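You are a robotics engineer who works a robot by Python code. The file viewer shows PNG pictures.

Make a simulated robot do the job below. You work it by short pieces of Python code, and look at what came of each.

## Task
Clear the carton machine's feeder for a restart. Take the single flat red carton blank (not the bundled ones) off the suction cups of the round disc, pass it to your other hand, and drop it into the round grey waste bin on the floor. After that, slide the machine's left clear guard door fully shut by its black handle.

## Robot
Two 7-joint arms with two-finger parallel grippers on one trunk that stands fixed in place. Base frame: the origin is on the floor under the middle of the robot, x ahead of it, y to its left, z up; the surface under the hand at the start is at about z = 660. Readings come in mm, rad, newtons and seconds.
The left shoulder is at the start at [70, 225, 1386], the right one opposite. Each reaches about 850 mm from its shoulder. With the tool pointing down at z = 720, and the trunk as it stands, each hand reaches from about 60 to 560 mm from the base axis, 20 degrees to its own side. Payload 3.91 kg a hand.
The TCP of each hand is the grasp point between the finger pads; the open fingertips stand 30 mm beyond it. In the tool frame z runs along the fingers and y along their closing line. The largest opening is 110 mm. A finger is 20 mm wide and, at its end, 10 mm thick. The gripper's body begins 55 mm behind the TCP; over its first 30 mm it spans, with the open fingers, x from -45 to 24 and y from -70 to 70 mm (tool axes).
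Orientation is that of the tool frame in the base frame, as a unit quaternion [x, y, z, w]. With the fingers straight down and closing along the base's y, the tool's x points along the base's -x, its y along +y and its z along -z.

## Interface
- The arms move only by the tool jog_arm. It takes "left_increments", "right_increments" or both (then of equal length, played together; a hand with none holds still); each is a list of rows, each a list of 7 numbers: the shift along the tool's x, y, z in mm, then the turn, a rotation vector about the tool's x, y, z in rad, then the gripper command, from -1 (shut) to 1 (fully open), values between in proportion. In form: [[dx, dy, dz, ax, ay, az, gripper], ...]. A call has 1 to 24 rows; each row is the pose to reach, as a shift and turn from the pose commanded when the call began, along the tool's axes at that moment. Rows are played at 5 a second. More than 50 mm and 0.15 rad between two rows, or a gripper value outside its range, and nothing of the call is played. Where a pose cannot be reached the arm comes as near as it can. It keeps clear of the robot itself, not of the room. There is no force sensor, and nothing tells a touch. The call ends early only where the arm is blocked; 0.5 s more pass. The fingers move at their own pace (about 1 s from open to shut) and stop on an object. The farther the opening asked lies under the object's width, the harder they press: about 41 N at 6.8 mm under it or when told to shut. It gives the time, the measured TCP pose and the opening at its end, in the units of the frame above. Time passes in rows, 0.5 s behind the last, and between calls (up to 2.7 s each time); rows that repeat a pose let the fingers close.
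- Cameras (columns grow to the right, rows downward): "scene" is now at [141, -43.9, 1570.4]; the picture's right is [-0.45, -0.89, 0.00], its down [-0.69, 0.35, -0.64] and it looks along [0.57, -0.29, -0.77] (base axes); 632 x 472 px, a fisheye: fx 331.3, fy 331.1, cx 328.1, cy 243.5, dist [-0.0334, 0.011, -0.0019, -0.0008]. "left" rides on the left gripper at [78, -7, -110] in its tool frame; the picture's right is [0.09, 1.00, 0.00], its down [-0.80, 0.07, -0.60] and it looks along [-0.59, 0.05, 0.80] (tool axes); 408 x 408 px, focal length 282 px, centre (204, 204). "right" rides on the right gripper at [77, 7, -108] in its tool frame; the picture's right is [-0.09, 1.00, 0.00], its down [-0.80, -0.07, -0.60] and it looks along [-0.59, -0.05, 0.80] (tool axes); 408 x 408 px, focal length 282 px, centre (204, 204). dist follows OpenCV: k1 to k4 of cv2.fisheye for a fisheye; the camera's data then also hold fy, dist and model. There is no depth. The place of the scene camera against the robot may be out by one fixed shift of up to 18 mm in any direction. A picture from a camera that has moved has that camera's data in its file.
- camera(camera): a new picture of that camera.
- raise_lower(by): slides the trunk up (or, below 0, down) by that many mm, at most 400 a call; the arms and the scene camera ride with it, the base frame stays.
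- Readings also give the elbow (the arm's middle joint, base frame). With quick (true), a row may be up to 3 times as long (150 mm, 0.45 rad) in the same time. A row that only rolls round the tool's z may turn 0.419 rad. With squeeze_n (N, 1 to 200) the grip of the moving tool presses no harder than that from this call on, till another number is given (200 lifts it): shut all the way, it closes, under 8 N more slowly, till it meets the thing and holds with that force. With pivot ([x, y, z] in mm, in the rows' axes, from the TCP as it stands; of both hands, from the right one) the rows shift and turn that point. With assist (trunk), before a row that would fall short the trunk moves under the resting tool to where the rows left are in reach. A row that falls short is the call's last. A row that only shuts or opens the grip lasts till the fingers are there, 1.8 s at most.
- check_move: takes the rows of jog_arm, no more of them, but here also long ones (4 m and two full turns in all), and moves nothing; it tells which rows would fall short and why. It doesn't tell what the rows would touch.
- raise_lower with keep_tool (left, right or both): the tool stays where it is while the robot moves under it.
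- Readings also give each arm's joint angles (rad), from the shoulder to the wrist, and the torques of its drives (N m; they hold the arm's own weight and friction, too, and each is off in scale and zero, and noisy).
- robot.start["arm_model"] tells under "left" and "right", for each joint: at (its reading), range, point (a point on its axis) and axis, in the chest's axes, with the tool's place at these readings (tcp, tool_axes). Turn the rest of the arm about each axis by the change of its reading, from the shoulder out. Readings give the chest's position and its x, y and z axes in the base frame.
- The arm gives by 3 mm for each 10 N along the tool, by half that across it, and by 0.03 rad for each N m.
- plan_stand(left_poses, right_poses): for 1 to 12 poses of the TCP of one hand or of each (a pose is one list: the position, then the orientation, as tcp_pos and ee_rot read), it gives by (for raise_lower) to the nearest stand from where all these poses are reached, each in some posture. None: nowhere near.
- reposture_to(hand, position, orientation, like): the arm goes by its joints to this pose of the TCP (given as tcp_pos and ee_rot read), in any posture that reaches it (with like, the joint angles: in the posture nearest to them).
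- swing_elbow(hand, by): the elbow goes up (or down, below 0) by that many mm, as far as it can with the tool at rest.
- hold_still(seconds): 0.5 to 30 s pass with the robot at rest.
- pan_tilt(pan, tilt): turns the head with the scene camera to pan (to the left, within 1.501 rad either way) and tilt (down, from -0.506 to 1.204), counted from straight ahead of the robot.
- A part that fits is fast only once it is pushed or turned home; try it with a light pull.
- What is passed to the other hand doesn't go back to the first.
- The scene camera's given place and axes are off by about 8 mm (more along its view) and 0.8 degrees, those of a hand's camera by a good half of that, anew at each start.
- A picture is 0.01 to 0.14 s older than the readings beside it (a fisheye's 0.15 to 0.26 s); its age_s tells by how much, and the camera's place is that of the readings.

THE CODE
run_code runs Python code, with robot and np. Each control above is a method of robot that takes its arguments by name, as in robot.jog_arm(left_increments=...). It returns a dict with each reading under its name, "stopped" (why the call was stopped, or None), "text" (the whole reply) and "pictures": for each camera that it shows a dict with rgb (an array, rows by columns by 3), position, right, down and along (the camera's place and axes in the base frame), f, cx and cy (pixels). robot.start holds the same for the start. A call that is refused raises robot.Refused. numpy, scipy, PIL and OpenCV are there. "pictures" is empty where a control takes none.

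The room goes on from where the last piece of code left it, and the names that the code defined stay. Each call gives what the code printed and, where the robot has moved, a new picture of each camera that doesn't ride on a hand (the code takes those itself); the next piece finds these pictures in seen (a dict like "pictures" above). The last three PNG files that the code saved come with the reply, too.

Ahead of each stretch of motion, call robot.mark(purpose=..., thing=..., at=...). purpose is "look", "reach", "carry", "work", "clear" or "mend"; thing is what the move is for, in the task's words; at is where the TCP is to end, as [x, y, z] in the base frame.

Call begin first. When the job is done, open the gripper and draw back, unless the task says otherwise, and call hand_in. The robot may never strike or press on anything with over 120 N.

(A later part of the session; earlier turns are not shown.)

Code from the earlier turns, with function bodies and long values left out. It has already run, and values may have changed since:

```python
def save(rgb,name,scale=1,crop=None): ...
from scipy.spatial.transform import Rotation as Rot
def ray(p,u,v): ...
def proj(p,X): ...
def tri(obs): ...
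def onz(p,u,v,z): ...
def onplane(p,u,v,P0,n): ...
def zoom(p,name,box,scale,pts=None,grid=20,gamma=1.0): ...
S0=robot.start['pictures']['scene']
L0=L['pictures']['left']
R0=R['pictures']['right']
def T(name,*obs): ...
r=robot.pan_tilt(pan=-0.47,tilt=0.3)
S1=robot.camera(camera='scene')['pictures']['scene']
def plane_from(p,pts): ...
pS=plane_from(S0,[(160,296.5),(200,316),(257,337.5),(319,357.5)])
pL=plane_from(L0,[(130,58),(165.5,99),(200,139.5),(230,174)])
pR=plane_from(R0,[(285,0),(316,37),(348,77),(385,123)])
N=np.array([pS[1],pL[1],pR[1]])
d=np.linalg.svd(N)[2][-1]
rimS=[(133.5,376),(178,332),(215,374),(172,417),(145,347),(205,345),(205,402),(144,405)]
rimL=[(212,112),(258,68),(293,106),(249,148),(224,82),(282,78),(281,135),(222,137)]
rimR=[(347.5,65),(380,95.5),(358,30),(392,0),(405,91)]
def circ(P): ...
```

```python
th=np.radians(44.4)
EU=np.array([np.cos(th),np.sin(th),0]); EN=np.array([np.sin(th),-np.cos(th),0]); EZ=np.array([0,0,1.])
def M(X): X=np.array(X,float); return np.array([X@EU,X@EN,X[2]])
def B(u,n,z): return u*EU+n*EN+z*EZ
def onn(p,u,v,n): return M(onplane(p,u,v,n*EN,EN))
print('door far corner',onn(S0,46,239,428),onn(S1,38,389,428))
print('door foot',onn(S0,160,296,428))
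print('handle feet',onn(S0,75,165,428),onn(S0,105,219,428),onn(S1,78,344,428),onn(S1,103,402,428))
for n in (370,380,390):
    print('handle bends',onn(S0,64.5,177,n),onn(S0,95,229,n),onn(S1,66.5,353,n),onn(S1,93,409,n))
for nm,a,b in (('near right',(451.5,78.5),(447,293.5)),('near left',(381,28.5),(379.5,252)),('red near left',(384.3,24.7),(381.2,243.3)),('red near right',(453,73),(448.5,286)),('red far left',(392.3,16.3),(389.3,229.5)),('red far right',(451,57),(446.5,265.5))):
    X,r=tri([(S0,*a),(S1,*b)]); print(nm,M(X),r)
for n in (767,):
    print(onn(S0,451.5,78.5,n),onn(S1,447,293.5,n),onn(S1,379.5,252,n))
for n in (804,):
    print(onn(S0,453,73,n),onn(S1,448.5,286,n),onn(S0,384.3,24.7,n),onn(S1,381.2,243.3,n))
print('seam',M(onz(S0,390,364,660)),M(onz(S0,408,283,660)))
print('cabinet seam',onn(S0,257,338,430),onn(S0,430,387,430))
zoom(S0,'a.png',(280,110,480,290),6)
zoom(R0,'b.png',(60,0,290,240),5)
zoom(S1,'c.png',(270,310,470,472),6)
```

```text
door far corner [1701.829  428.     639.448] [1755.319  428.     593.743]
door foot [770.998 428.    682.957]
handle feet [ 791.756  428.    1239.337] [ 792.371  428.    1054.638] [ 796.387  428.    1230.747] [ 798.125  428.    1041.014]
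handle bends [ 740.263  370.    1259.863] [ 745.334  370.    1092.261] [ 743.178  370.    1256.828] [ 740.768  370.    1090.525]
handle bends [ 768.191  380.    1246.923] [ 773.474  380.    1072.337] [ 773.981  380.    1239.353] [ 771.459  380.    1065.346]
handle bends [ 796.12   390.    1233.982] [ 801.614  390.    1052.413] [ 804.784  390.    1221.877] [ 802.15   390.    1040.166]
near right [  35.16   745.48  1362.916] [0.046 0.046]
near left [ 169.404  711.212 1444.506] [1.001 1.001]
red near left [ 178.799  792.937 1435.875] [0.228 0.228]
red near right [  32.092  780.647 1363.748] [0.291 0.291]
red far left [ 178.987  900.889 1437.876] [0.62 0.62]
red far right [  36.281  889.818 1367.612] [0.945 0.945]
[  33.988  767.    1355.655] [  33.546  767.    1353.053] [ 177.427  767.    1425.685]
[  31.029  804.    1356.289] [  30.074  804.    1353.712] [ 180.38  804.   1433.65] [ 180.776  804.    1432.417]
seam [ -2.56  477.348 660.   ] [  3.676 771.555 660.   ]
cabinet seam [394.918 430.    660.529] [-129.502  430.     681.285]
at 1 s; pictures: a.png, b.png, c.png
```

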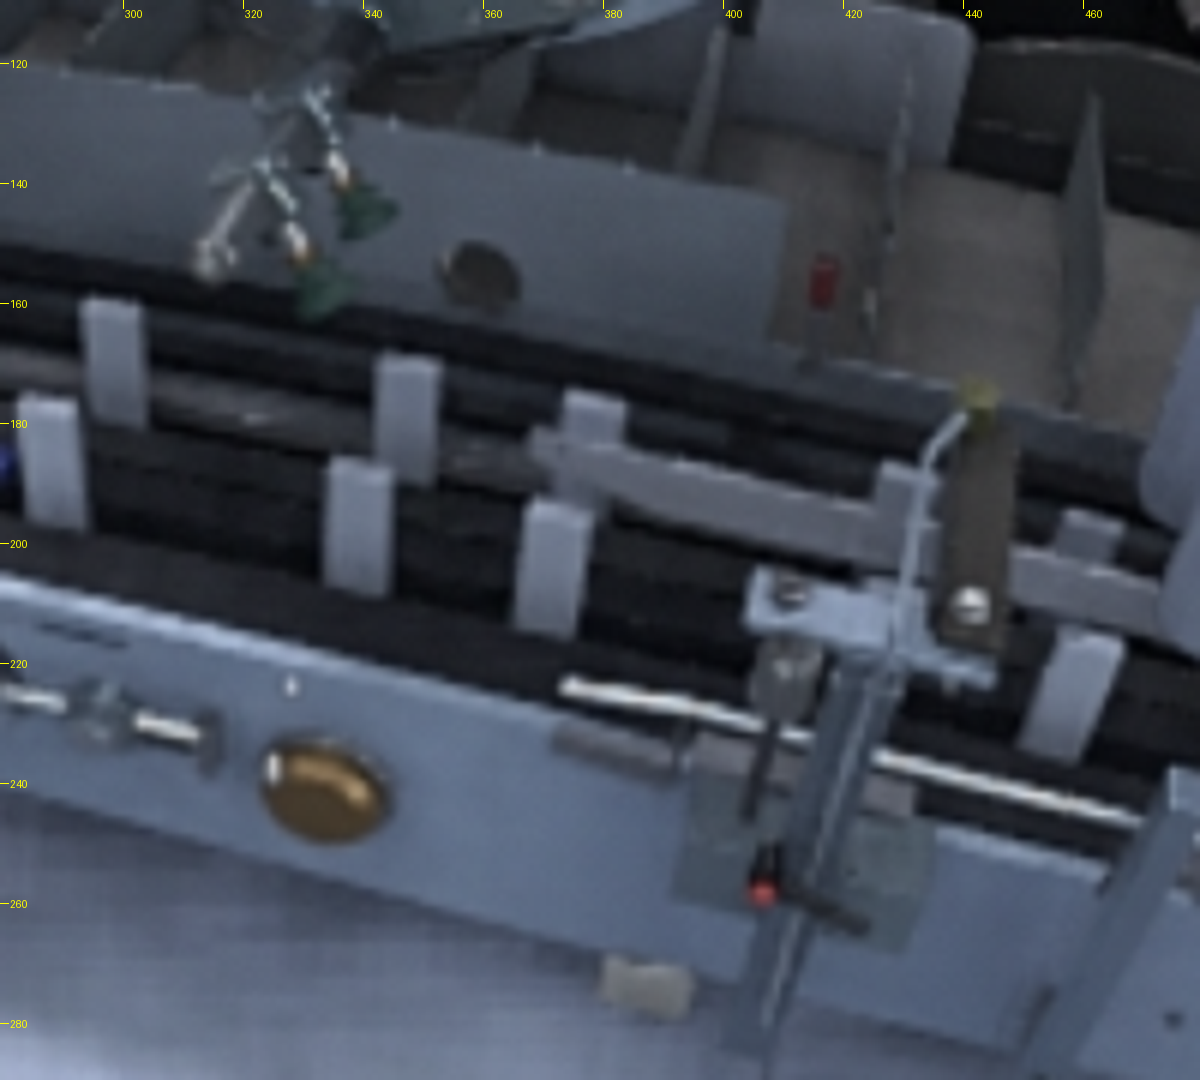

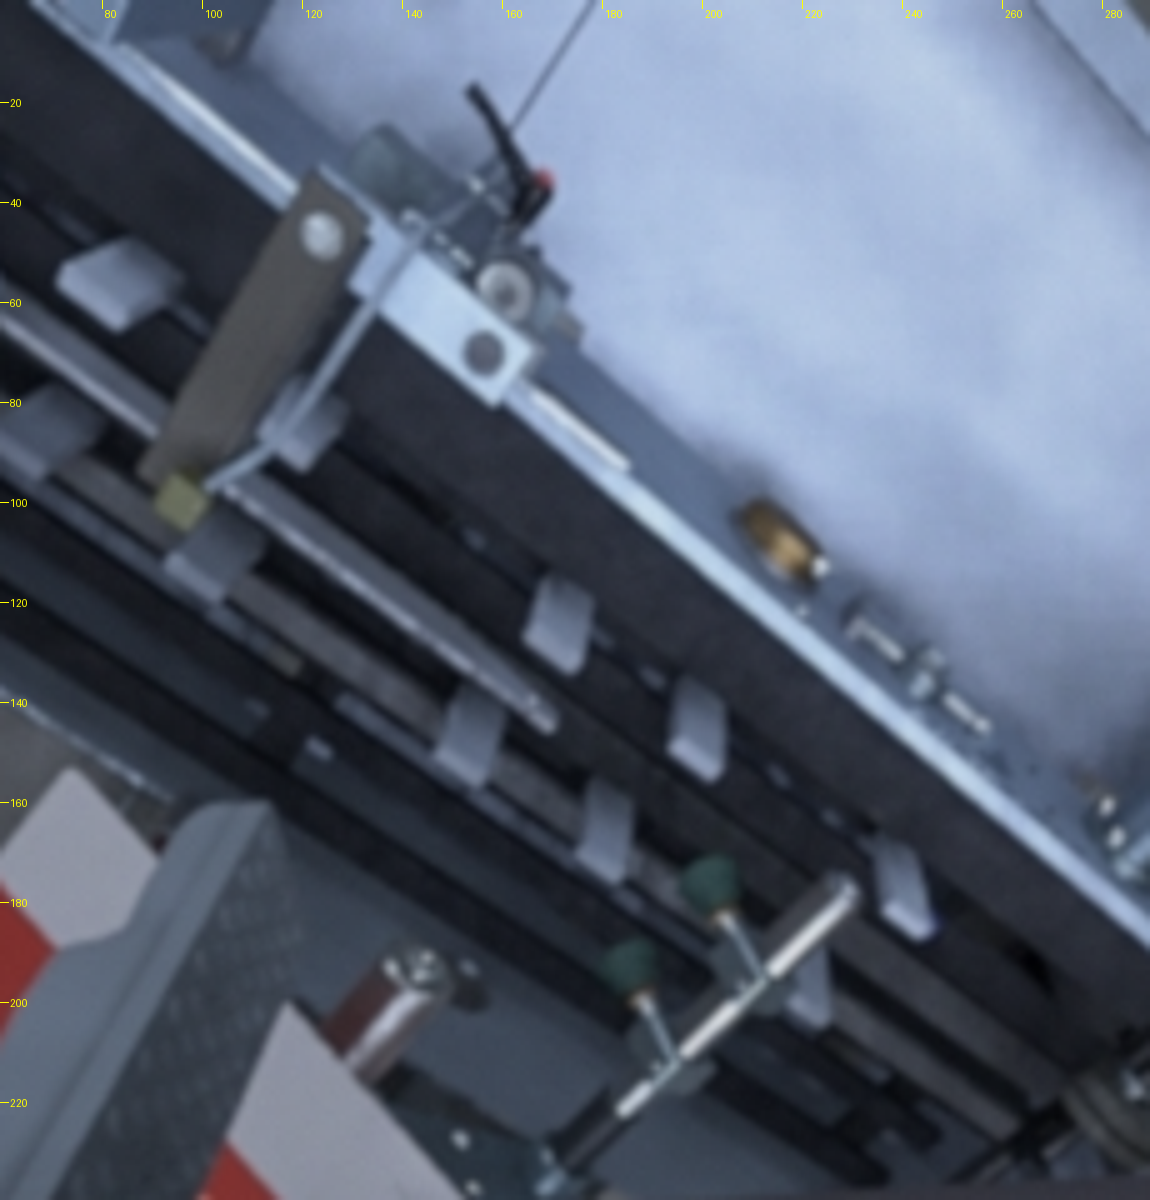

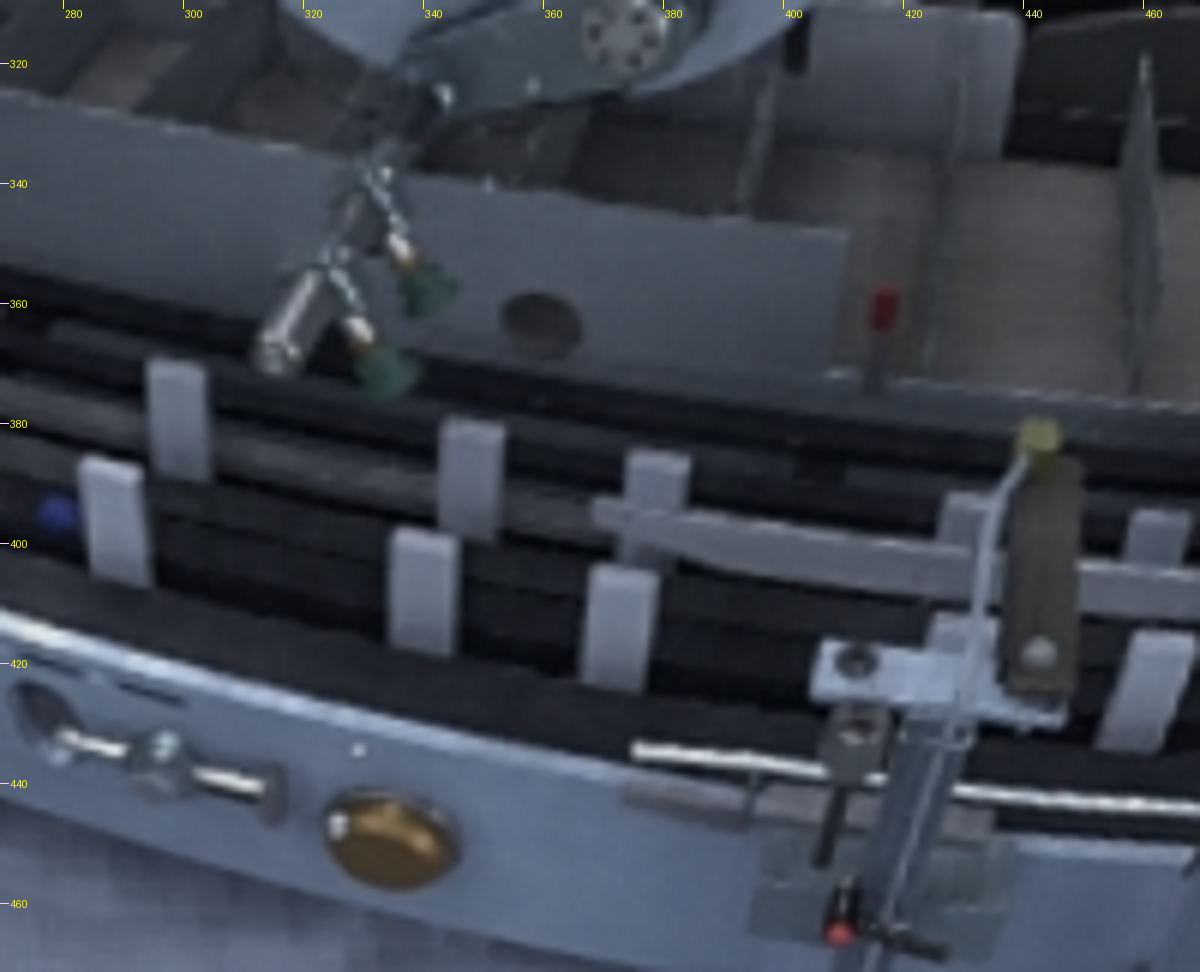

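```python
from scipy.optimize import least_squares
PICS={'S0':('S',S0),'S1':('S',S1),'R0':('R',R0),'L0':('L',L0)}
FE={
'reddot':{'S0':(406.3,258),'S1':(409.3,464.5),'R0':(168,35.3)},
'bolt':{'S0':(441,210.3),'S1':(442.5,418),'R0':(123.7,46.5)},
'hole':{'S0':(411.3,207.7),'S1':(412,419.3),'R0':(156,70)},
'ycube':{'S0':(442.3,176),'S1':(442.3,382.5),'R0':(96,99.5)},
'gold':{'S0':(333.5,241.5),'S1':(334.7,450),'R0':(215,108),'L0':(59,142)},
'wdot':{'S0':(328,223.5),'S1':(329,434.3),'R0':(220,121.8)},
'rodlow':{'S0':(314,153),'S1':(315.3,368.5),'R0':(228.5,177)},
'rodup':{'S0':(400,75.3),'S1':(397.3,294.7),'R0':(144,193)},
'cupn':{'S0':(333,157),'S1':(334,371),'R0':(201.7,175.5)},
'cupf':{'S0':(340,144),'S1':(340.5,357),'R0':(186,192.5)},
'wrod':{'S0':(373.5,223.5),'S1':(375.3,434.3),'R0':(185,92.5)},
'pbolt':{'S0':(222.5,298.3),'L0':(177.7,145.5),'R0':(327.3,97.5)},
'pcorn':{'S0':(229.3,297),'L0':(172.7,144.7),'R0':(320,98)},
'dfoot':{'S0':(160,296),'L0':(230,174.5),'R0':(385,123)},
'cabseam':{'S0':(257,338.5),'L0':(165.5,99)},
'cabseam2':{'S0':(277.5,382.5),'L0':(175.7,68.5)},
'bNR':{'S0':(451.5,78.5),'S1':(447,293.7),'R0':(73.7,152.3)},
'rNR':{'S0':(453,73),'S1':(448.5,286),'R0':(57,173.5)},
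'rFR':{'S0':(451,57),'S1':(446.5,265.5),'R0':(23,229)},
'bFR':{'S0':(449.3,53.5),'S1':(444,258.5),'R0':(14.5,246)},
'rNL':{'S0':(384.3,24.7),'S1':(381.2,243.3)},
'rFL':{'S0':(392.3,16.3),'S1':(389.3,229.5)},
}
def corr(cam,p,x):
    i={'S':0,'L':6,'R':12}[cam]; e=x[i:i+6]
    A=np.array([p['right'],p['down'],p['along']]).T
    U_,_,V_=np.linalg.svd(A); A=U_@V_
    A2=A@Rot.from_rotvec(e[3:]).as_matrix()
    q=dict(p); q['position']=np.array(p['position'])+A@e[:3]+(x[18:21] if cam=='S' else 0)
    q['right'],q['down'],q['along']=A2.T
    return q
SIG=np.r_[[4,4,7],[.008]*3,[2.5,2.5,4],[.0045]*3,[2.5,2.5,4],[.0045]*3,[7,7,7]]
def BA(show=True,extra=None):
    names=list(FE)
    X0=[tri([(PICS[k][1],*uv) for k,uv in FE[n].items()])[0] for n in names]
    def res(z):
        x=z[:21]*SIG; P={k:corr(c,p,x) for k,(c,p) in PICS.items()}
        out=list(z[:21]); D={}
        for i,n in enumerate(names):
            X=z[21+3*i:24+3*i]; D[n]=X
            for k,uv in FE[n].items(): out+=list((proj(P[k],X)-uv)/0.6)
        if extra: out+=list(extra(D,P))
        return np.array(out)
    s=least_squares(res,np.r_[np.zeros(21),np.ravel(X0)],loss='soft_l1',f_scale=2,x_scale=np.r_[np.ones(21),5*np.ones(3*len(names))])
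    x=s.x[:21]*SIG; P={k:corr(c,p,x) for k,(c,p) in PICS.items()}
    PT={n:s.x[21+3*i:24+3*i] for i,n in enumerate(names)}
    if show:
        print('cam',x)
        for n in names: print(n,M(PT[n]).round(1),{k:(proj(P[k],PT[n])-uv).round(1).tolist() for k,uv in FE[n].items()})
    return x,P,PT
CX,PC,PT=BA()
```

```text
cam [-1.616  0.783  6.927 -0.007  0.007  0.003  0.797  0.8    2.551 -0.002  0.005  0.003 -1.284 -0.901 -8.415  0.    -0.001 -0.007  9.969  1.302 -9.474]
reddot [ 43.2 676.8 889.7] {'S0': [0.2, 0.1], 'S1': [-0.0, -0.1], 'R0': [0.1, 0.1]}
bolt [  -6.8  725.4 1034.7] {'S0': [0.1, -0.1], 'S1': [-0.1, 0.1], 'R0': [-0.0, -0.0]}
hole [  64.   722.3 1021.2] {'S0': [-0.2, 0.1], 'S1': [0.2, -0.1], 'R0': [0.0, 0.0]}
ycube [   1.6  844.2 1046.7] {'S0': [-0.2, -0.2], 'S1': [-0.1, 0.2], 'R0': [-0.2, -0.1]}
gold [261.1 751.6 787.8] {'S0': [0.3, -0.0], 'S1': [0.1, -0.3], 'R0': [0.1, -0.0], 'L0': [0.4, -0.1]}
wdot [281.7 756.9 854.5] {'S0': [-0.1, 0.2], 'S1': [-0.2, -0.4], 'R0': [-0.2, -0.3]}
rodlow [ 329.2  789.3 1070.8] {'S0': [0.5, -0.2], 'S1': [-0.1, 0.6], 'R0': [0.3, 0.4]}
rodup [ 142.7  791.8 1313.9] {'S0': [-0.3, -0.2], 'S1': [0.2, 0.2], 'R0': [-0.1, -0.1]}
cupn [ 296.9  849.4 1023.9] {'S0': [0.5, -0.0], 'S1': [0.1, 0.4], 'R0': [0.4, 0.5]}
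cupf [ 297.7  915.2 1026.3] {'S0': [0.2, -0.1], 'S1': [0.1, 0.2], 'R0': [0.2, 0.2]}
wrod [149.4 745.1 912.4] {'S0': [0.2, 0.1], 'S1': [-0.2, -0.1], 'R0': [0.0, 0.0]}
pbolt [544.  505.5 682. ] {'S0': [0.3, 0.3], 'L0': [-0.0, 0.3], 'R0': [0.2, 0.1]}
pcorn [532.2 522.1 670.6] {'S0': [-0.1, 0.3], 'L0': [-0.3, 0.2], 'R0': [0.1, 0.1]}
dfoot [758.3 426.6 691. ] {'S0': [-1.3, -0.3], 'L0': [-0.2, -0.1], 'R0': [-0.6, -0.6]}
cabseam [402.1 438.2 631.3] {'S0': [-0.0, 0.0], 'L0': [-0.1, 0.0]}
cabseam2 [398.1 431.  157.1] {'S0': [0.2, -0.4], 'L0': [0.5, -0.3]}
bNR [  39.7  784.5 1333.2] {'S0': [-0.4, 0.2], 'S1': [0.0, -0.3], 'R0': [-0.1, -0.1]}
rNR [  36.4  827.7 1331.7] {'S0': [-0.6, 0.2], 'S1': [-0.3, -0.4], 'R0': [-0.3, -0.3]}
rFR [  38.6  951.6 1332.7] {'S0': [0.2, 0.4], 'S1': [-0.2, -0.5], 'R0': [0.0, -0.0]}
bFR [  42.   999.5 1330.6] {'S0': [0.4, -0.4], 'S1': [0.6, 0.7], 'R0': [0.3, 0.4]}
rNL [ 189.7  833.5 1409.9] {'S0': [-0.2, -0.0], 'S1': [0.2, -0.0]}
rFL [ 188.9  944.2 1411.9] {'S0': [0.2, -0.0], 'S1': [-0.2, 0.0]}
at 1 s; pictures: none, as the robot has not moved
```

```python
robot.mark(purpose="look",thing="right side of the guard opening",at=[519.9,-365.8,1531.4])
r=robot.pan_tilt(pan=-1.4,tilt=0.75)
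S2=robot.camera(camera='scene')['pictures']['scene']
print({k:v for k,v in S2.items() if k!='rgb'})
zoom(S2,'a.png',(0,0,632,472),2,grid=50)
```

```text
{'position': array([  73.9, -102.8, 1582.7]), 'right': array([-0.985, -0.172,  0.004]), 'down': array([-0.12 ,  0.673, -0.73 ]), 'along': array([ 0.123, -0.72 , -0.683]), 'f': 331.3, 'cx': 328.1, 'cy': 243.5, 'fy': 331.1, 'dist': array([-0.033,  0.011, -0.002, -0.001]), 'model': 'fisheye', 'age_s': 0.199}
at 3 s; pictures: scene, a.png
```

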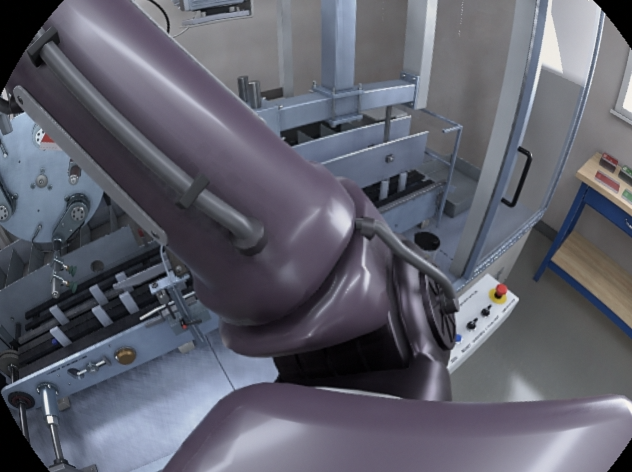

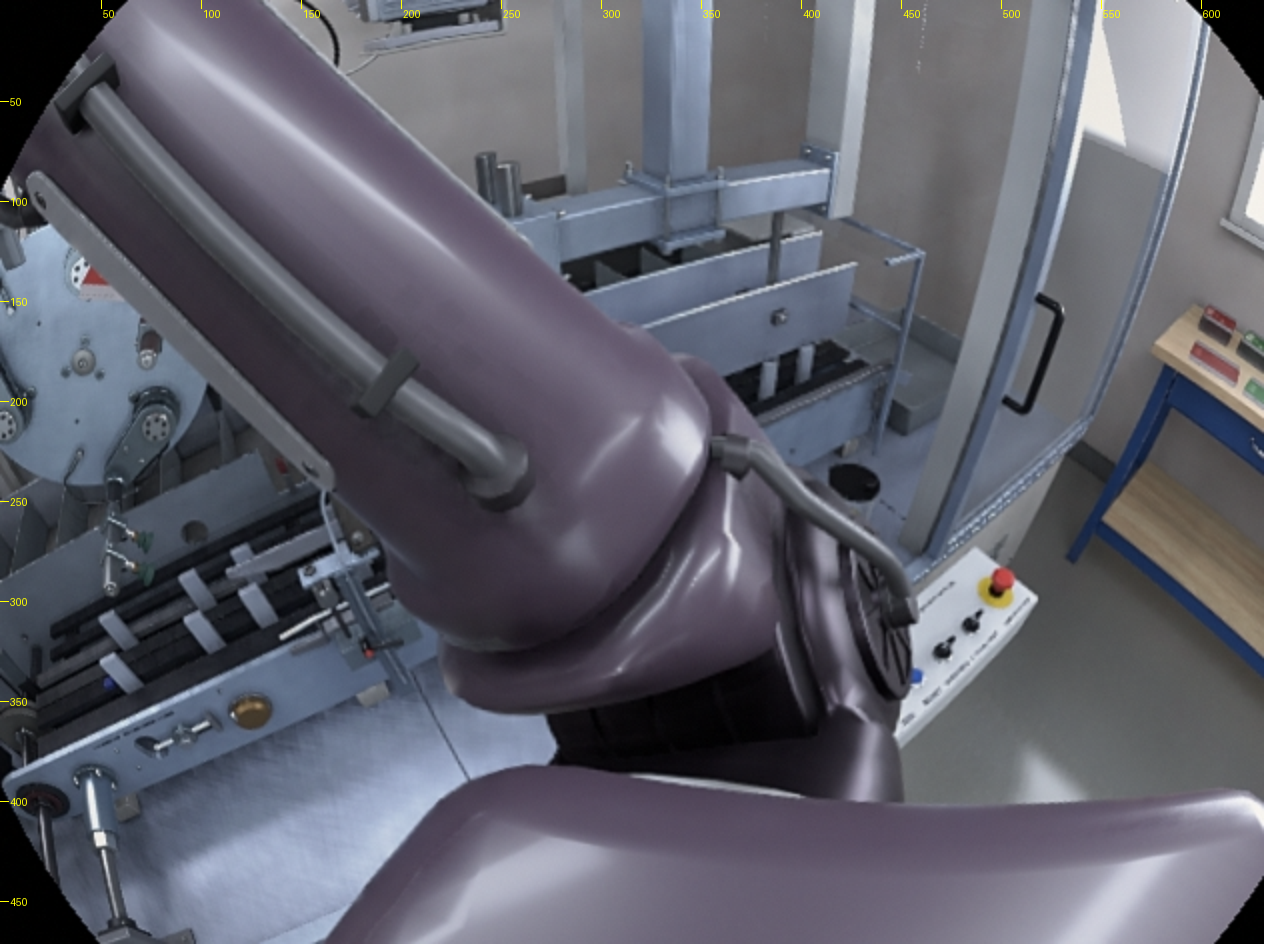

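```python
S2c=corr('S',S2,CX)
print('right door foot',onn(S2c,469,280,427),'far',onn(S2c,545,211,427), M(onz(S2c,469,280,690)), M(onz(S2c,545,211,690)))
print('handle',onn(S2c,518,148,427),onn(S2c,502,200,427))
for z in (650,700): print('panel',M(onz(S2c,518,300,z)),M(onz(S2c,487,274,z)),M(onz(S2c,449,372,z)))
print('left door far',onn(PC['S0'],46,239,427),onn(PC['S1'],38,389,427),M(onz(PC['S0'],46,239,690)))
print('handle feet',onn(PC['S0'],75,165,427),onn(PC['S0'],105,219,427),onn(PC['S1'],78,344,427),onn(PC['S1'],103,402,427))
for z in (450,480,500,520,550):
    print(z,[ (c.round(),round(rr)) for c,rr in [circ(np.array([onz(p,u,v,z) for u,v in pts])) for p,pts in ((PC['S0'],rimS),(PC['L0'],rimL),(PC['R0'],rimR))]])
AM=robot.start['arm_model']
def chest(r): return np.array(r['chest position']),np.array(r['chest axes']).T
CH=chest(robot.start)
def fk(side,q,ch=None,all=False):
    m=AM[side]; Rm=np.eye(3); t=np.zeros(3); pts=[]; axs=[]
    for i in range(7):
        a=np.array(m['axis'][i]); a=a/np.linalg.norm(a); p=np.array(m['point'][i])
        pts.append(Rm@p+t); axs.append(Rm@a)
        Ri=Rot.from_rotvec(a*(q[i]-m['at'][i])).as_matrix()
        t=Rm@(p-Ri@p)+t; Rm=Rm@Ri
    P=Rm@np.array(m['tcp'])+t; A=Rm@np.array(m['tool_axes']).T
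    c,C=ch or CH
    if all: return C@P+c,C@A,np.array(pts)@C.T+c,np.array(axs)@C.T
    return C@P+c,C@A
for s in ('left','right'):
    P,A,pts,ax=fk(s,robot.start[s+'_joint angles'],all=True); print(P,Rot.from_matrix(A).as_quat(),pts,sep='\n')
r=robot.check_move(right_increments=[[0,0,0,0,0,0,1]]); print(r)
```

```text
right door foot [-839.72   427.     714.119] far [-1544.985   427.      740.316] [-863.093  435.225  690.   ] [-1638.167   444.703   690.   ]
handle [-822.899  427.    1248.635] [-836.183  427.    1071.82 ]
panel [-993.832  248.991  650.   ] [-993.462  419.175  650.   ] [-547.825  239.321  650.   ]
panel [-940.368  242.827  700.   ] [-940.019  403.74   700.   ] [-518.657  233.683  700.   ]
left door far [1621.389  427.     663.07 ] [1657.109  427.     643.875] [1574.878  418.311  690.   ]
handle feet [ 767.694  427.    1233.353] [ 769.616  427.    1055.051] [ 766.479  427.    1237.843] [ 770.933  427.    1055.932]
450 [(array([674., 323.]), 171), (array([667., 316.]), 170), (array([660., 334.]), 171)]
480 [(array([660., 313.]), 166), (array([658., 310.]), 165), (array([654., 317.]), 167)]
500 [(array([651., 307.]), 163), (array([651., 306.]), 162), (array([651., 305.]), 164)]
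520 [(array([641., 300.]), 160), (array([645., 302.]), 160), (array([647., 294.]), 161)]
550 [(array([627., 290.]), 155), (array([636., 295.]), 155), (array([641., 276.]), 157)]
[ 362.574   77.39  1533.371]
[-0.     1.    -0.     0.002]
[[  70.67   154.713 1385.916]
 [  70.656  224.713 1385.944]
 [  95.943  252.527 1467.686]
 [ 170.407  304.423 1658.085]
 [ 398.009  135.099 1691.802]
 [ 361.845   77.416 1723.375]
 [ 362.079   77.408 1668.374]]
[ 514.973 -365.819 1533.368]
[ 0.001  1.    -0.002  0.001]
[[  70.733 -155.287 1385.892]
 [  70.747 -225.287 1385.864]
 [ 121.071 -215.265 1459.842]
 [ 253.19  -202.718 1623.764]
 [ 514.191 -297.23  1691.569]
 [ 514.574 -365.128 1723.373]
 [ 514.713 -365.283 1668.372]]
{'stopped': None, 'text': 'every row is in reach', 'every row is in reach': '', 'pictures': {}}
at 3 s; pictures: scene
```

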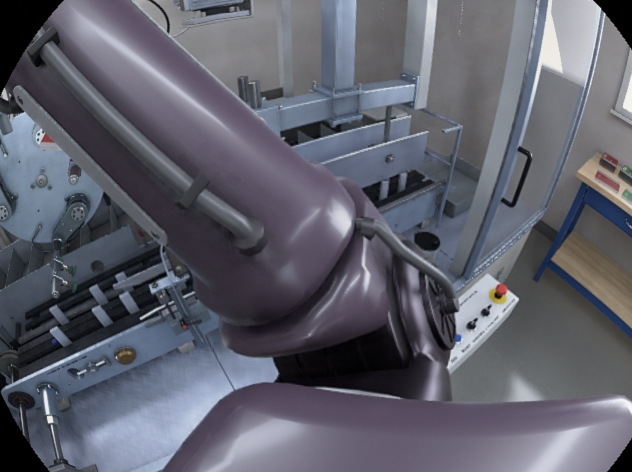

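```python
def lim(side): return np.array(AM[side]['range'])
def ik(side,P,A,q0,ch=None,wq=0.02,qref=None,margin=0.0):
    lo,hi=lim(side).T; lo=lo+margin; hi=hi-margin
    qref=np.array(q0 if qref is None else qref)
    def f(q):
        p,a=fk(side,q,ch)
        return np.r_[(p-P)/100,Rot.from_matrix(a@A.T).as_rotvec()*2,wq*(q-qref)]
    def J(q):
        p,a,pts,ax=fk(side,q,ch,all=True)
        return np.vstack([np.cross(ax,p-pts).T/100,ax.T*2,wq*np.eye(7)])
    s=least_squares(f,np.clip(q0,lo+1e-4,hi-1e-4),jac=J,bounds=(lo,hi),max_nfev=60)
    p,a=fk(side,s.x,ch)
    return s.x,np.linalg.norm(p-P),Rot.from_matrix(a@A.T).magnitude()
def marg(side,q): l=lim(side); return np.minimum(q-l[:,0],l[:,1]-q)
def frame(z,x):
    z=np.array(z,float); z/=np.linalg.norm(z); x=np.array(x,float); x=x-z*(x@z); x/=np.linalg.norm(x)
    return np.array([x,np.cross(z,x),z]).T
rng=np.random.default_rng(0)
def sols(side,P,A,ch=None,n=40,show=True):
    l=lim(side); out=[]
    for i in range(n):
        q,e,er=ik(side,P,A,rng.uniform(l[:,0],l[:,1]),ch,wq=0.003)
        if e<1 and er<0.01:
            el=fk(side,q,ch,all=True)[2][3]
            if all(np.linalg.norm(el-o[1])>45 or np.abs(q-o[0]).max()>1 for o in out): out.append((q,el))
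    out.sort(key=lambda o:-o[1][2])
    if show:
        for q,el in out: print('  q',q.round(2),'elbow',el.round(),'M',M(el).round(),'marg',marg(side,q).min().round(2))
    return out
tilt=np.radians(27.2); W=np.cos(tilt)*EU+np.sin(tilt)*EZ; MN=-np.sin(tilt)*EU+np.cos(tilt)*EZ
edgeC=B(114,784,1371)
AG=frame(EN,-W)
print('grasp cam right'); o=sols('right',edgeC+10*EN,AG)
print('grasp cam left'); o=sols('right',edgeC+10*EN,frame(EN,W))
```

```text
grasp cam right
  q [-0.66  2.57  0.26  1.69 -0.96 -0.92  2.17] elbow [ 242. -384. 1575.] M [ -96.  444. 1575.] marg 0.0
  q [-0.75  2.25  0.57  1.7  -0.9  -1.11  1.77] elbow [ 218. -451. 1520.] M [-160.  475. 1520.] marg 0.31
  q [-0.87  2.09  0.78  1.72 -0.74 -1.21  1.45] elbow [ 202. -479. 1479.] M [-191.  484. 1479.] marg 0.28
  q [-1.15  1.92  1.11  1.76 -0.34 -1.28  0.93] elbow [ 184. -501. 1426.] M [-219.  487. 1426.] marg 0.0
  q [ 1.92  1.24 -1.97  1.76 -0.26 -1.29  0.83] elbow [ 182. -503. 1418.] M [-222.  487. 1418.] marg 0.6
  q [ 1.34  1.26 -1.41  1.76  0.31 -1.28  0.19] elbow [ 181. -504. 1364.] M [-224.  487. 1364.] marg 0.72
  q [ 0.68  0.87 -0.56  1.69  0.94 -1.06 -0.82] elbow [ 211. -447. 1239.] M [-162.  467. 1239.] marg 0.53
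  q [ 0.6   0.64 -0.32  1.69  0.96 -0.91 -1.1 ] elbow [ 224. -399. 1194.] M [-119.  442. 1194.] marg 0.5
  q [ 0.66 -0.08  0.28  1.73  0.7  -0.5  -1.76] elbow [ 269. -208. 1161.] M [  46.  337. 1161.] marg 0.33
  q [ 0.59  0.17  0.08  1.71  0.82 -0.63 -1.54] elbow [ 253. -277. 1152.] M [ -13.  375. 1152.] marg 0.57
grasp cam left
  q [-0.67  2.46  0.36  1.69 -0.96 -0.98 -1.09] elbow [ 234. -408. 1560.] M [-118.  455. 1560.] marg 0.1
  q [ 2.26 -0.36  2.57  1.74 -0.55 -0.41 -0.09] elbow [ 301. -130. 1554.] M [ 124.  304. 1554.] marg 0.0
  q [-0.8   2.16  0.68  1.71 -0.83 -1.17 -1.54] elbow [ 209. -468. 1498.] M [-178.  481. 1498.] marg 0.35
  q [ 2.3   1.03 -2.4   1.72 -0.77 -1.19 -1.63] elbow [ 205. -475. 1485.] M [-186.  483. 1485.] marg 0.17
  q [ 1.98  1.22 -2.02  1.76 -0.33 -1.28 -2.23] elbow [ 184. -501. 1425.] M [-219.  487. 1425.] marg 0.54
  q [ 1.29  1.25 -1.36  1.76  0.36 -1.28 -3.  ] elbow [ 181. -504. 1359.] M [-223.  487. 1359.] marg 0.0
  q [ 0.88  1.09 -0.89  1.72  0.77 -1.2   2.73] elbow [ 195. -485. 1299.] M [-199.  483. 1299.] marg 0.27
  q [ 0.62  0.72 -0.39  1.69  0.96 -0.96  2.13] elbow [ 220. -416. 1208.] M [-134.  451. 1208.] marg 0.5
  q [ 0.79 -0.34  0.55  1.75  0.51 -0.39  1.14] elbow [ 286. -136. 1197.] M [ 110.  297. 1197.] marg 0.06
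  q [ 0.65 -0.04  0.25  1.73  0.71 -0.52  1.41] elbow [ 267. -217. 1158.] M [  39.  342. 1158.] marg 0.36
  q [ 0.58  0.25  0.01  1.71  0.86 -0.68  1.67] elbow [ 248. -301. 1155.] M [ -33.  388. 1155.] marg 0.61
at 3 s; pictures: none, as the robot has not moved
```

```python
STATE=dict(robot.start); 
r=robot.hold_still.__doc__; print(r)
qR=np.array([2.543,-0.112,2.559,0.906,-1.147,2.009,1.583]); 
def pose(r,s): return np.array(r[s+'_tcp_pos']),Rot.from_quat(r[s+'_ee_rot']).as_matrix()
def row(P0,A0,P,A,g): return [*(A0.T@(P-P0)),*Rot.from_matrix(A0.T@A).as_rotvec(),g]
P0,A0=pose(robot.start,'right')
pre=edgeC-70*EN
for nm,A in (('cam right',AG),('cam left',frame(EN,W))):
    print(nm,robot.check_move(right_increments=[row(P0,A0,pre,A,0),row(P0,A0,edgeC+10*EN,A,0)])['text'])
for nn in (70,130):
  print('pre',nn)
  o=sols('right',edgeC-nn*EN,AG,show=False)
  for q,el in o:
    tr=[fk('right',qR+(q-qR)*t,all=True) for t in np.linspace(0,1,21)]
    tp=np.array([M(a[0]) for a in tr])
    a,b=tp[0],tp[-1]; dv=np.array([np.linalg.norm(np.cross(x-a,(b-a)/np.linalg.norm(b-a))) for x in tp])
    print(q.round(2),el.round(),'dev',dv.max().round(),'u',tp[:,0].min().round(),'n',tp[:,1].max().round(),'z',tp[:,2].min().round(),tp[:,2].max().round())
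```

```text
None
cam right right hand would fall short: row 1, 2 (row 1: joint 3, 5 at its end (1 is at the shoulder); short by 167.0 mm and 1.466 rad; another posture of the arm reaches the last pose; with assist the robot looks for a place from which the rows are in reach)
cam left right hand would fall short: row 1, 2 (row 1: joint 3, 6 at its end (1 is at the shoulder); short by 180.0 mm and 2.897 rad; another posture of the arm reaches the last pose; with assist the robot looks for a place from which the rows are in reach)
pre 70
[-0.65  2.57  0.43  1.91 -1.43 -0.96  2.54] [ 241. -382. 1578.] dev 655.0 u -525.0 n 724.0 z 1308.0 1801.0
[ 1.76  1.12 -2.09  1.9   1.47 -1.53 -0.64] [ 217. -487. 1404.] dev 600.0 u -490.0 n 714.0 z 1371.0 2022.0
[ 1.56  1.29 -1.47  2.01 -0.66 -1.5   1.05] [ 173. -508. 1387.] dev 560.0 u -449.0 n 714.0 z 1371.0 1978.0
[ 0.63  0.71 -0.57  1.9   1.47 -1.   -1.42] [ 223. -413. 1207.] dev 517.0 u -389.0 n 746.0 z 1371.0 1726.0
[ 0.55  0.55 -0.39  1.92  1.36 -0.89 -1.51] [ 222. -374. 1173.] dev 485.0 u -355.0 n 759.0 z 1371.0 1678.0
[ 0.58 -0.4   0.31  2.01  0.7  -0.42 -2.06] [ 239. -114. 1163.] dev 284.0 u -151.0 n 788.0 z 1371.0 1534.0
[ 0.52 -0.23  0.18  1.99  0.83 -0.48 -1.95] [ 235. -159. 1143.] dev 322.0 u -188.0 n 789.0 z 1371.0 1534.0
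[ 0.49  0.21 -0.12  1.96  1.14 -0.69 -1.7 ] [ 226. -286. 1135.] dev 419.0 u -285.0 n 779.0 z 1371.0 1601.0
[ 0.5  -0.07  0.06  1.98  0.95 -0.55 -1.86] [ 231. -207. 1132.] dev 359.0 u -224.0 n 788.0 z 1371.0 1553.0
pre 130
[-1.15  1.83  1.03  2.21  0.23 -1.67  0.42] [ 161. -511. 1415.] dev 746.0 u -626.0 n 706.0 z 1235.0 1807.0
[ 1.75  1.34 -1.8   2.21  0.02 -1.66  0.53] [ 158. -513. 1397.] dev 625.0 u -495.0 n 685.0 z 1371.0 2007.0
[ 0.85  1.15 -0.63  2.17 -0.94 -1.72  1.05] [ 182. -494. 1310.] dev 515.0 u -403.0 n 694.0 z 1371.0 1866.0
[ 0.75  0.97 -0.41  2.13 -1.32 -1.8   1.22] [ 204. -468. 1269.] dev 467.0 u -356.0 n 695.0 z 1371.0 1817.0
[ 0.42 -0.4   0.08  2.17  0.88 -0.39 -2.12] [ 202. -110. 1141.] dev 306.0 u -174.0 n 748.0 z 1371.0 1534.0
[ 0.48  0.28 -0.33  2.11  1.47 -0.69 -1.86] [ 221. -302. 1137.] dev 444.0 u -320.0 n 728.0 z 1371.0 1628.0
[ 0.42 -0.04 -0.13  2.14  1.19 -0.53 -1.97] [ 210. -212. 1120.] dev 381.0 u -252.0 n 740.0 z 1371.0 1574.0
at 3 s; pictures: scene
```

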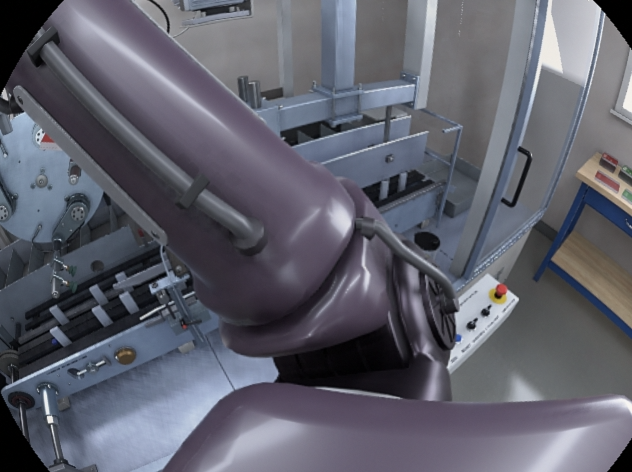

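```python
HANDPTS=np.array([[x,y,z] for x in(-10,10) for y in(-65,65) for z in (30,)]+[[x,y,-55] for x in(-45,24) for y in(-70,70)]+[[95,0,-100],[0,0,-190]])
def trajopt(side,q0,Pg,Ag,qg,N=14,nmax=735,ch=None,mg=0.05,wc=1.0):
    lo,hi=lim(side).T
    Q0=np.array([q0+(qg-q0)*(i+1)/N for i in range(N)])
    def f(z):
        Q=np.vstack([q0,z.reshape(N,7)]); F=[fk(side,q,ch) for q in Q]
        P=np.array([a for a,b in F]); out=[(np.diff(Q,axis=0)*np.array([1,1,1,1,.7,.7,.5])).ravel(),wc*np.diff(P,axis=0).ravel()/60]
        out.append(np.ravel([Rot.from_matrix(F[i][1].T@F[i+1][1]).as_rotvec() for i in range(N)])*2.5*wc)
        out.append(np.ravel([np.maximum(0,((p+HANDPTS@a.T)@EN)-nmax) for p,a in F[1:]])/10)
        out.append((F[-1][0]-Pg)/2); out.append(Rot.from_matrix(F[-1][1].T@Ag).as_rotvec()*50)
        out.append(np.ravel([np.maximum(0,mg-np.minimum(q-lo,hi-q)) for q in Q[2:]])*5)
        return np.concatenate(out)
    s=least_squares(f,np.clip(Q0,lo+1e-3,hi-1e-3).ravel(),bounds=(np.tile(lo,N),np.tile(hi,N)),max_nfev=40)
    return np.vstack([q0,s.x.reshape(N,7)]),s.cost
qR[5]=2.005
import time; t=time.time()
TR={}
for nm,A,qg in (('right',AG,[0.5,-0.07,0.06,1.98,0.95,-0.55,-1.86]),('left',frame(EN,W),[0.5,-0.07,0.06,1.98,0.95,-0.55,1.28])):
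    Q,c=trajopt('right',qR,edgeC-80*EN,A,np.array(qg),N=12); TR[nm]=Q
    print(nm,c,time.time()-t)
    for q in Q:
        p,a,pts,_=fk('right',q,all=True); print(q.round(2),M(p).round(),M(a[:,2]).round(2),M(a[:,0]).round(2),pts[3].round())
    rows=[row(P0,A0,*fk('right',q),0) for q in Q[1:]]+[row(P0,A0,edgeC+10*EN,A,0)]
    print(robot.check_move(right_increments=rows)['text'])
```

```text
right 9.481159163851128 7.897508144378662
[ 2.54 -0.11  2.56  0.91 -1.15  2.    1.58] [ 112.  622. 1534.] [-0.  0. -1.] [-0.71 -0.7  -0.  ] [ 253. -203. 1624.]
[ 2.44 -0.2   2.39  0.96 -0.75  2.01  1.54] [  92.  626. 1511.] [-0.31 -0.09 -0.95] [-0.83 -0.46  0.32] [ 274. -180. 1603.]
[ 2.28 -0.3   2.18  1.   -0.45  1.99  1.4 ] [  74.  631. 1492.] [-0.61 -0.13 -0.78] [-0.77 -0.16  0.62] [ 300. -153. 1567.]
[ 2.03 -0.37  1.87  1.01 -0.26  2.    1.12] [  62.  637. 1477.] [-0.84 -0.18 -0.52] [-0.54  0.17  0.82] [ 331. -135. 1507.]
[ 1.7  -0.39  1.5   1.   -0.17  2.    0.72] [  58.  641. 1466.] [-0.96 -0.22 -0.17] [-0.26  0.48  0.84] [ 353. -131. 1425.]
[ 1.38 -0.36  1.14  1.05 -0.14  1.95  0.28] [  64.  639. 1455.] [-0.95 -0.24  0.18] [-0.06  0.74  0.67] [ 354. -135. 1340.]
[ 1.07 -0.37  0.87  1.22 -0.13  1.74 -0.1 ] [  72.  634. 1444.] [-0.85 -0.13  0.5 ] [0.07 0.93 0.37] [ 327. -131. 1261.]
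[ 0.83 -0.35  0.7   1.37 -0.07  1.46 -0.38] [  79.  645. 1433.] [-0.68  0.05  0.73] [ 0.07  1.   -0.  ] [ 292. -134. 1204.]
[ 0.61 -0.35  0.57  1.56 -0.    1.12 -0.62] [  87.  657. 1422.] [-0.47  0.29  0.84] [-0.05  0.93 -0.35] [ 249. -132. 1162.]
[ 0.44 -0.35  0.46  1.76  0.09  0.73 -0.86] [  95.  669. 1410.] [-0.27  0.55  0.79] [-0.25  0.75 -0.61] [ 208. -130. 1136.]
[ 0.34 -0.35  0.36  1.94  0.21  0.31 -1.14] [ 103.  680. 1398.] [-0.11  0.78  0.61] [-0.49  0.49 -0.72] [ 182. -128. 1124.]
[ 0.35 -0.35  0.27  2.05  0.43 -0.12 -1.52] [ 110.  689. 1385.] [-0.02  0.95  0.32] [-0.71  0.21 -0.67] [ 187. -126. 1127.]
[ 0.53 -0.35  0.24  2.03  0.77 -0.43 -2.04] [ 114.  704. 1371.] [0. 1. 0.] [-0.89  0.   -0.46] [ 231. -126. 1152.]
right hand would fall short: row 4, 5, 6, 7, 8, 9, 10, 11, 12, 13 (row 4: the arm would meet the robot's body; short by 9.0 mm and 0.349 rad; another posture of the arm reaches the last pose; with assist the robot looks for a place from which the rows are in reach)
left 6.381768380189486 16.390279293060303
[ 2.54 -0.11  2.56  0.91 -1.15  2.    1.58] [ 112.  622. 1534.] [-0.  0. -1.] [-0.71 -0.7  -0.  ] [ 253. -203. 1624.]
[ 2.43 -0.22  2.34  0.95 -0.87  1.94  1.51] [  83.  634. 1525.] [-0.34  0.02 -0.94] [-0.79 -0.55  0.27] [ 274. -173. 1601.]
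[ 2.24 -0.32  2.05  0.98 -0.71  1.9   1.3 ] [  57.  647. 1520.] [-0.64  0.03 -0.77] [-0.72 -0.39  0.58] [ 305. -147. 1558.]
[ 1.97 -0.37  1.71  1.   -0.64  1.86  1.04] [  37.  657. 1519.] [-0.87  0.   -0.49] [-0.48 -0.23  0.85] [ 336. -136. 1495.]
[ 1.68 -0.38  1.39  1.06 -0.54  1.78  0.85] [  27.  660. 1519.] [-0.99 -0.05 -0.13] [-0.13 -0.07  0.99] [ 355. -134. 1421.]
[ 1.42 -0.39  1.13  1.19 -0.32  1.63  0.85] [  27.  660. 1516.] [-0.97 -0.07  0.24] [0.23 0.09 0.97] [ 353. -129. 1351.]
[ 1.16 -0.39  0.86  1.36  0.05  1.41  1.  ] [  30.  663. 1509.] [-0.86  0.02  0.51] [0.5  0.23 0.83] [ 335. -125. 1284.]
[ 0.92 -0.37  0.58  1.53  0.45  1.11  1.15] [  39.  665. 1495.] [-0.75  0.23  0.61] [0.66 0.32 0.68] [ 306. -126. 1227.]
[ 0.74 -0.37  0.35  1.7   0.68  0.77  1.15] [  52.  665. 1476.] [-0.66  0.5   0.56] [0.74 0.35 0.57] [ 275. -123. 1191.]
[ 0.64 -0.35  0.2   1.82  0.83  0.43  1.12] [  67.  670. 1453.] [-0.55  0.73  0.42] [0.81 0.32 0.5 ] [ 256. -126. 1171.]
[ 0.58 -0.26  0.08  1.91  0.97  0.09  1.12] [  82.  680. 1427.] [-0.39  0.88  0.27] [0.86 0.24 0.45] [ 246. -149. 1153.]
[ 0.53 -0.21  0.06  1.98  0.99 -0.22  1.13] [  98.  692. 1400.] [-0.2   0.97  0.13] [0.89 0.13 0.44] [ 237. -164. 1143.]
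[ 0.49 -0.17  0.11  2.02  0.91 -0.5   1.21] [ 114.  704. 1371.] [-0.  1.  0.] [0.89 0.   0.46] [ 228. -176. 1135.]
right hand would fall short: row 2, 3, 6, 7, 8, 9, 10, 11, 12, 13 (row 2: the arm would meet the robot's body; short by 3.0 mm and 0.035 rad; another posture of the arm reaches the last pose; with assist the robot looks for a place from which the rows are in reach)
at 3 s; pictures: scene
```

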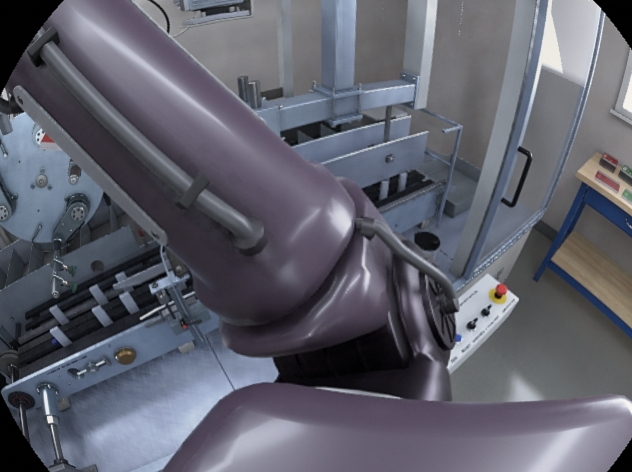

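```python
robot.mark(purpose="look",thing="red carton blank and left guard door",at=[519.9,-365.8,1531.4])
r=robot.pan_tilt(pan=-0.1,tilt=0.5); STATE=r
print(r['text'])
S3=robot.camera(camera='scene')['pictures']['scene']
P0,A0=pose(r,'right')
for nm,A in (('right',AG),('left',frame(EN,W))):
    rows=[row(P0,A0,*fk('right',q),0) for q in TR[nm][1:]]+[row(P0,A0,edgeC+10*EN,A,0)]
    print(nm,robot.check_move(right_increments=rows)['text'])
zoom(S3,'a.png',(0,0,632,472),2,grid=50)
```

```text
clock: 4.9
left_tcp_pos: [368.7, 77.8, 1531.2]
left_ee_rot: [0.001, 1.0, 0.0, -0.001]
left_finger_gap: 109.8
left_joint angles: [2.84, 0.314, -2.395, 1.492, 1.445, 2.009, -1.016]
left_joint torques: [5.95, 0.89, 2.92, -7.32, -0.01, 0.09, 0.13]
left_elbow: [169.0, 306.2, 1656.9]
right_tcp_pos: [519.7, -366.1, 1531.3]
right_ee_rot: [0.0, 1.0, -0.001, -0.001]
right_finger_gap: 109.9
right_joint angles: [2.543, -0.112, 2.56, 0.908, -1.15, 2.007, 1.58]
right_joint torques: [17.26, -0.25, -0.72, -9.32, -0.03, -0.06, -0.26]
right_elbow: [250.6, -202.6, 1625.6]
trunk travel left (down, up): [-881.0, 59.0]
chest position: [6.0, -0.9, 1385.7]
chest axes: [[1.0, 0.0, -0.0039], [0.0, 1.0, 0.0004], [0.0039, -0.0004, 1.0]]
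head pan, tilt: [-0.099, 0.497]
right right hand would fall short: row 4, 5, 6, 7, 8, 9, 10, 11, 12, 13 (row 4: the arm would meet the robot's body; short by 9.0 mm and 0.349 rad; another posture of the arm reaches the last pose; with assist the robot looks for a place from which the rows are in reach)
left right hand would fall short: row 2, 3, 6, 7, 8, 9, 10, 11, 12, 13 (row 2: the arm would meet the robot's body; short by 3.0 mm and 0.035 rad; another posture of the arm reaches the last pose; with assist the robot looks for a place from which the rows are in reach)
at 5 s; pictures: scene, a.png
```

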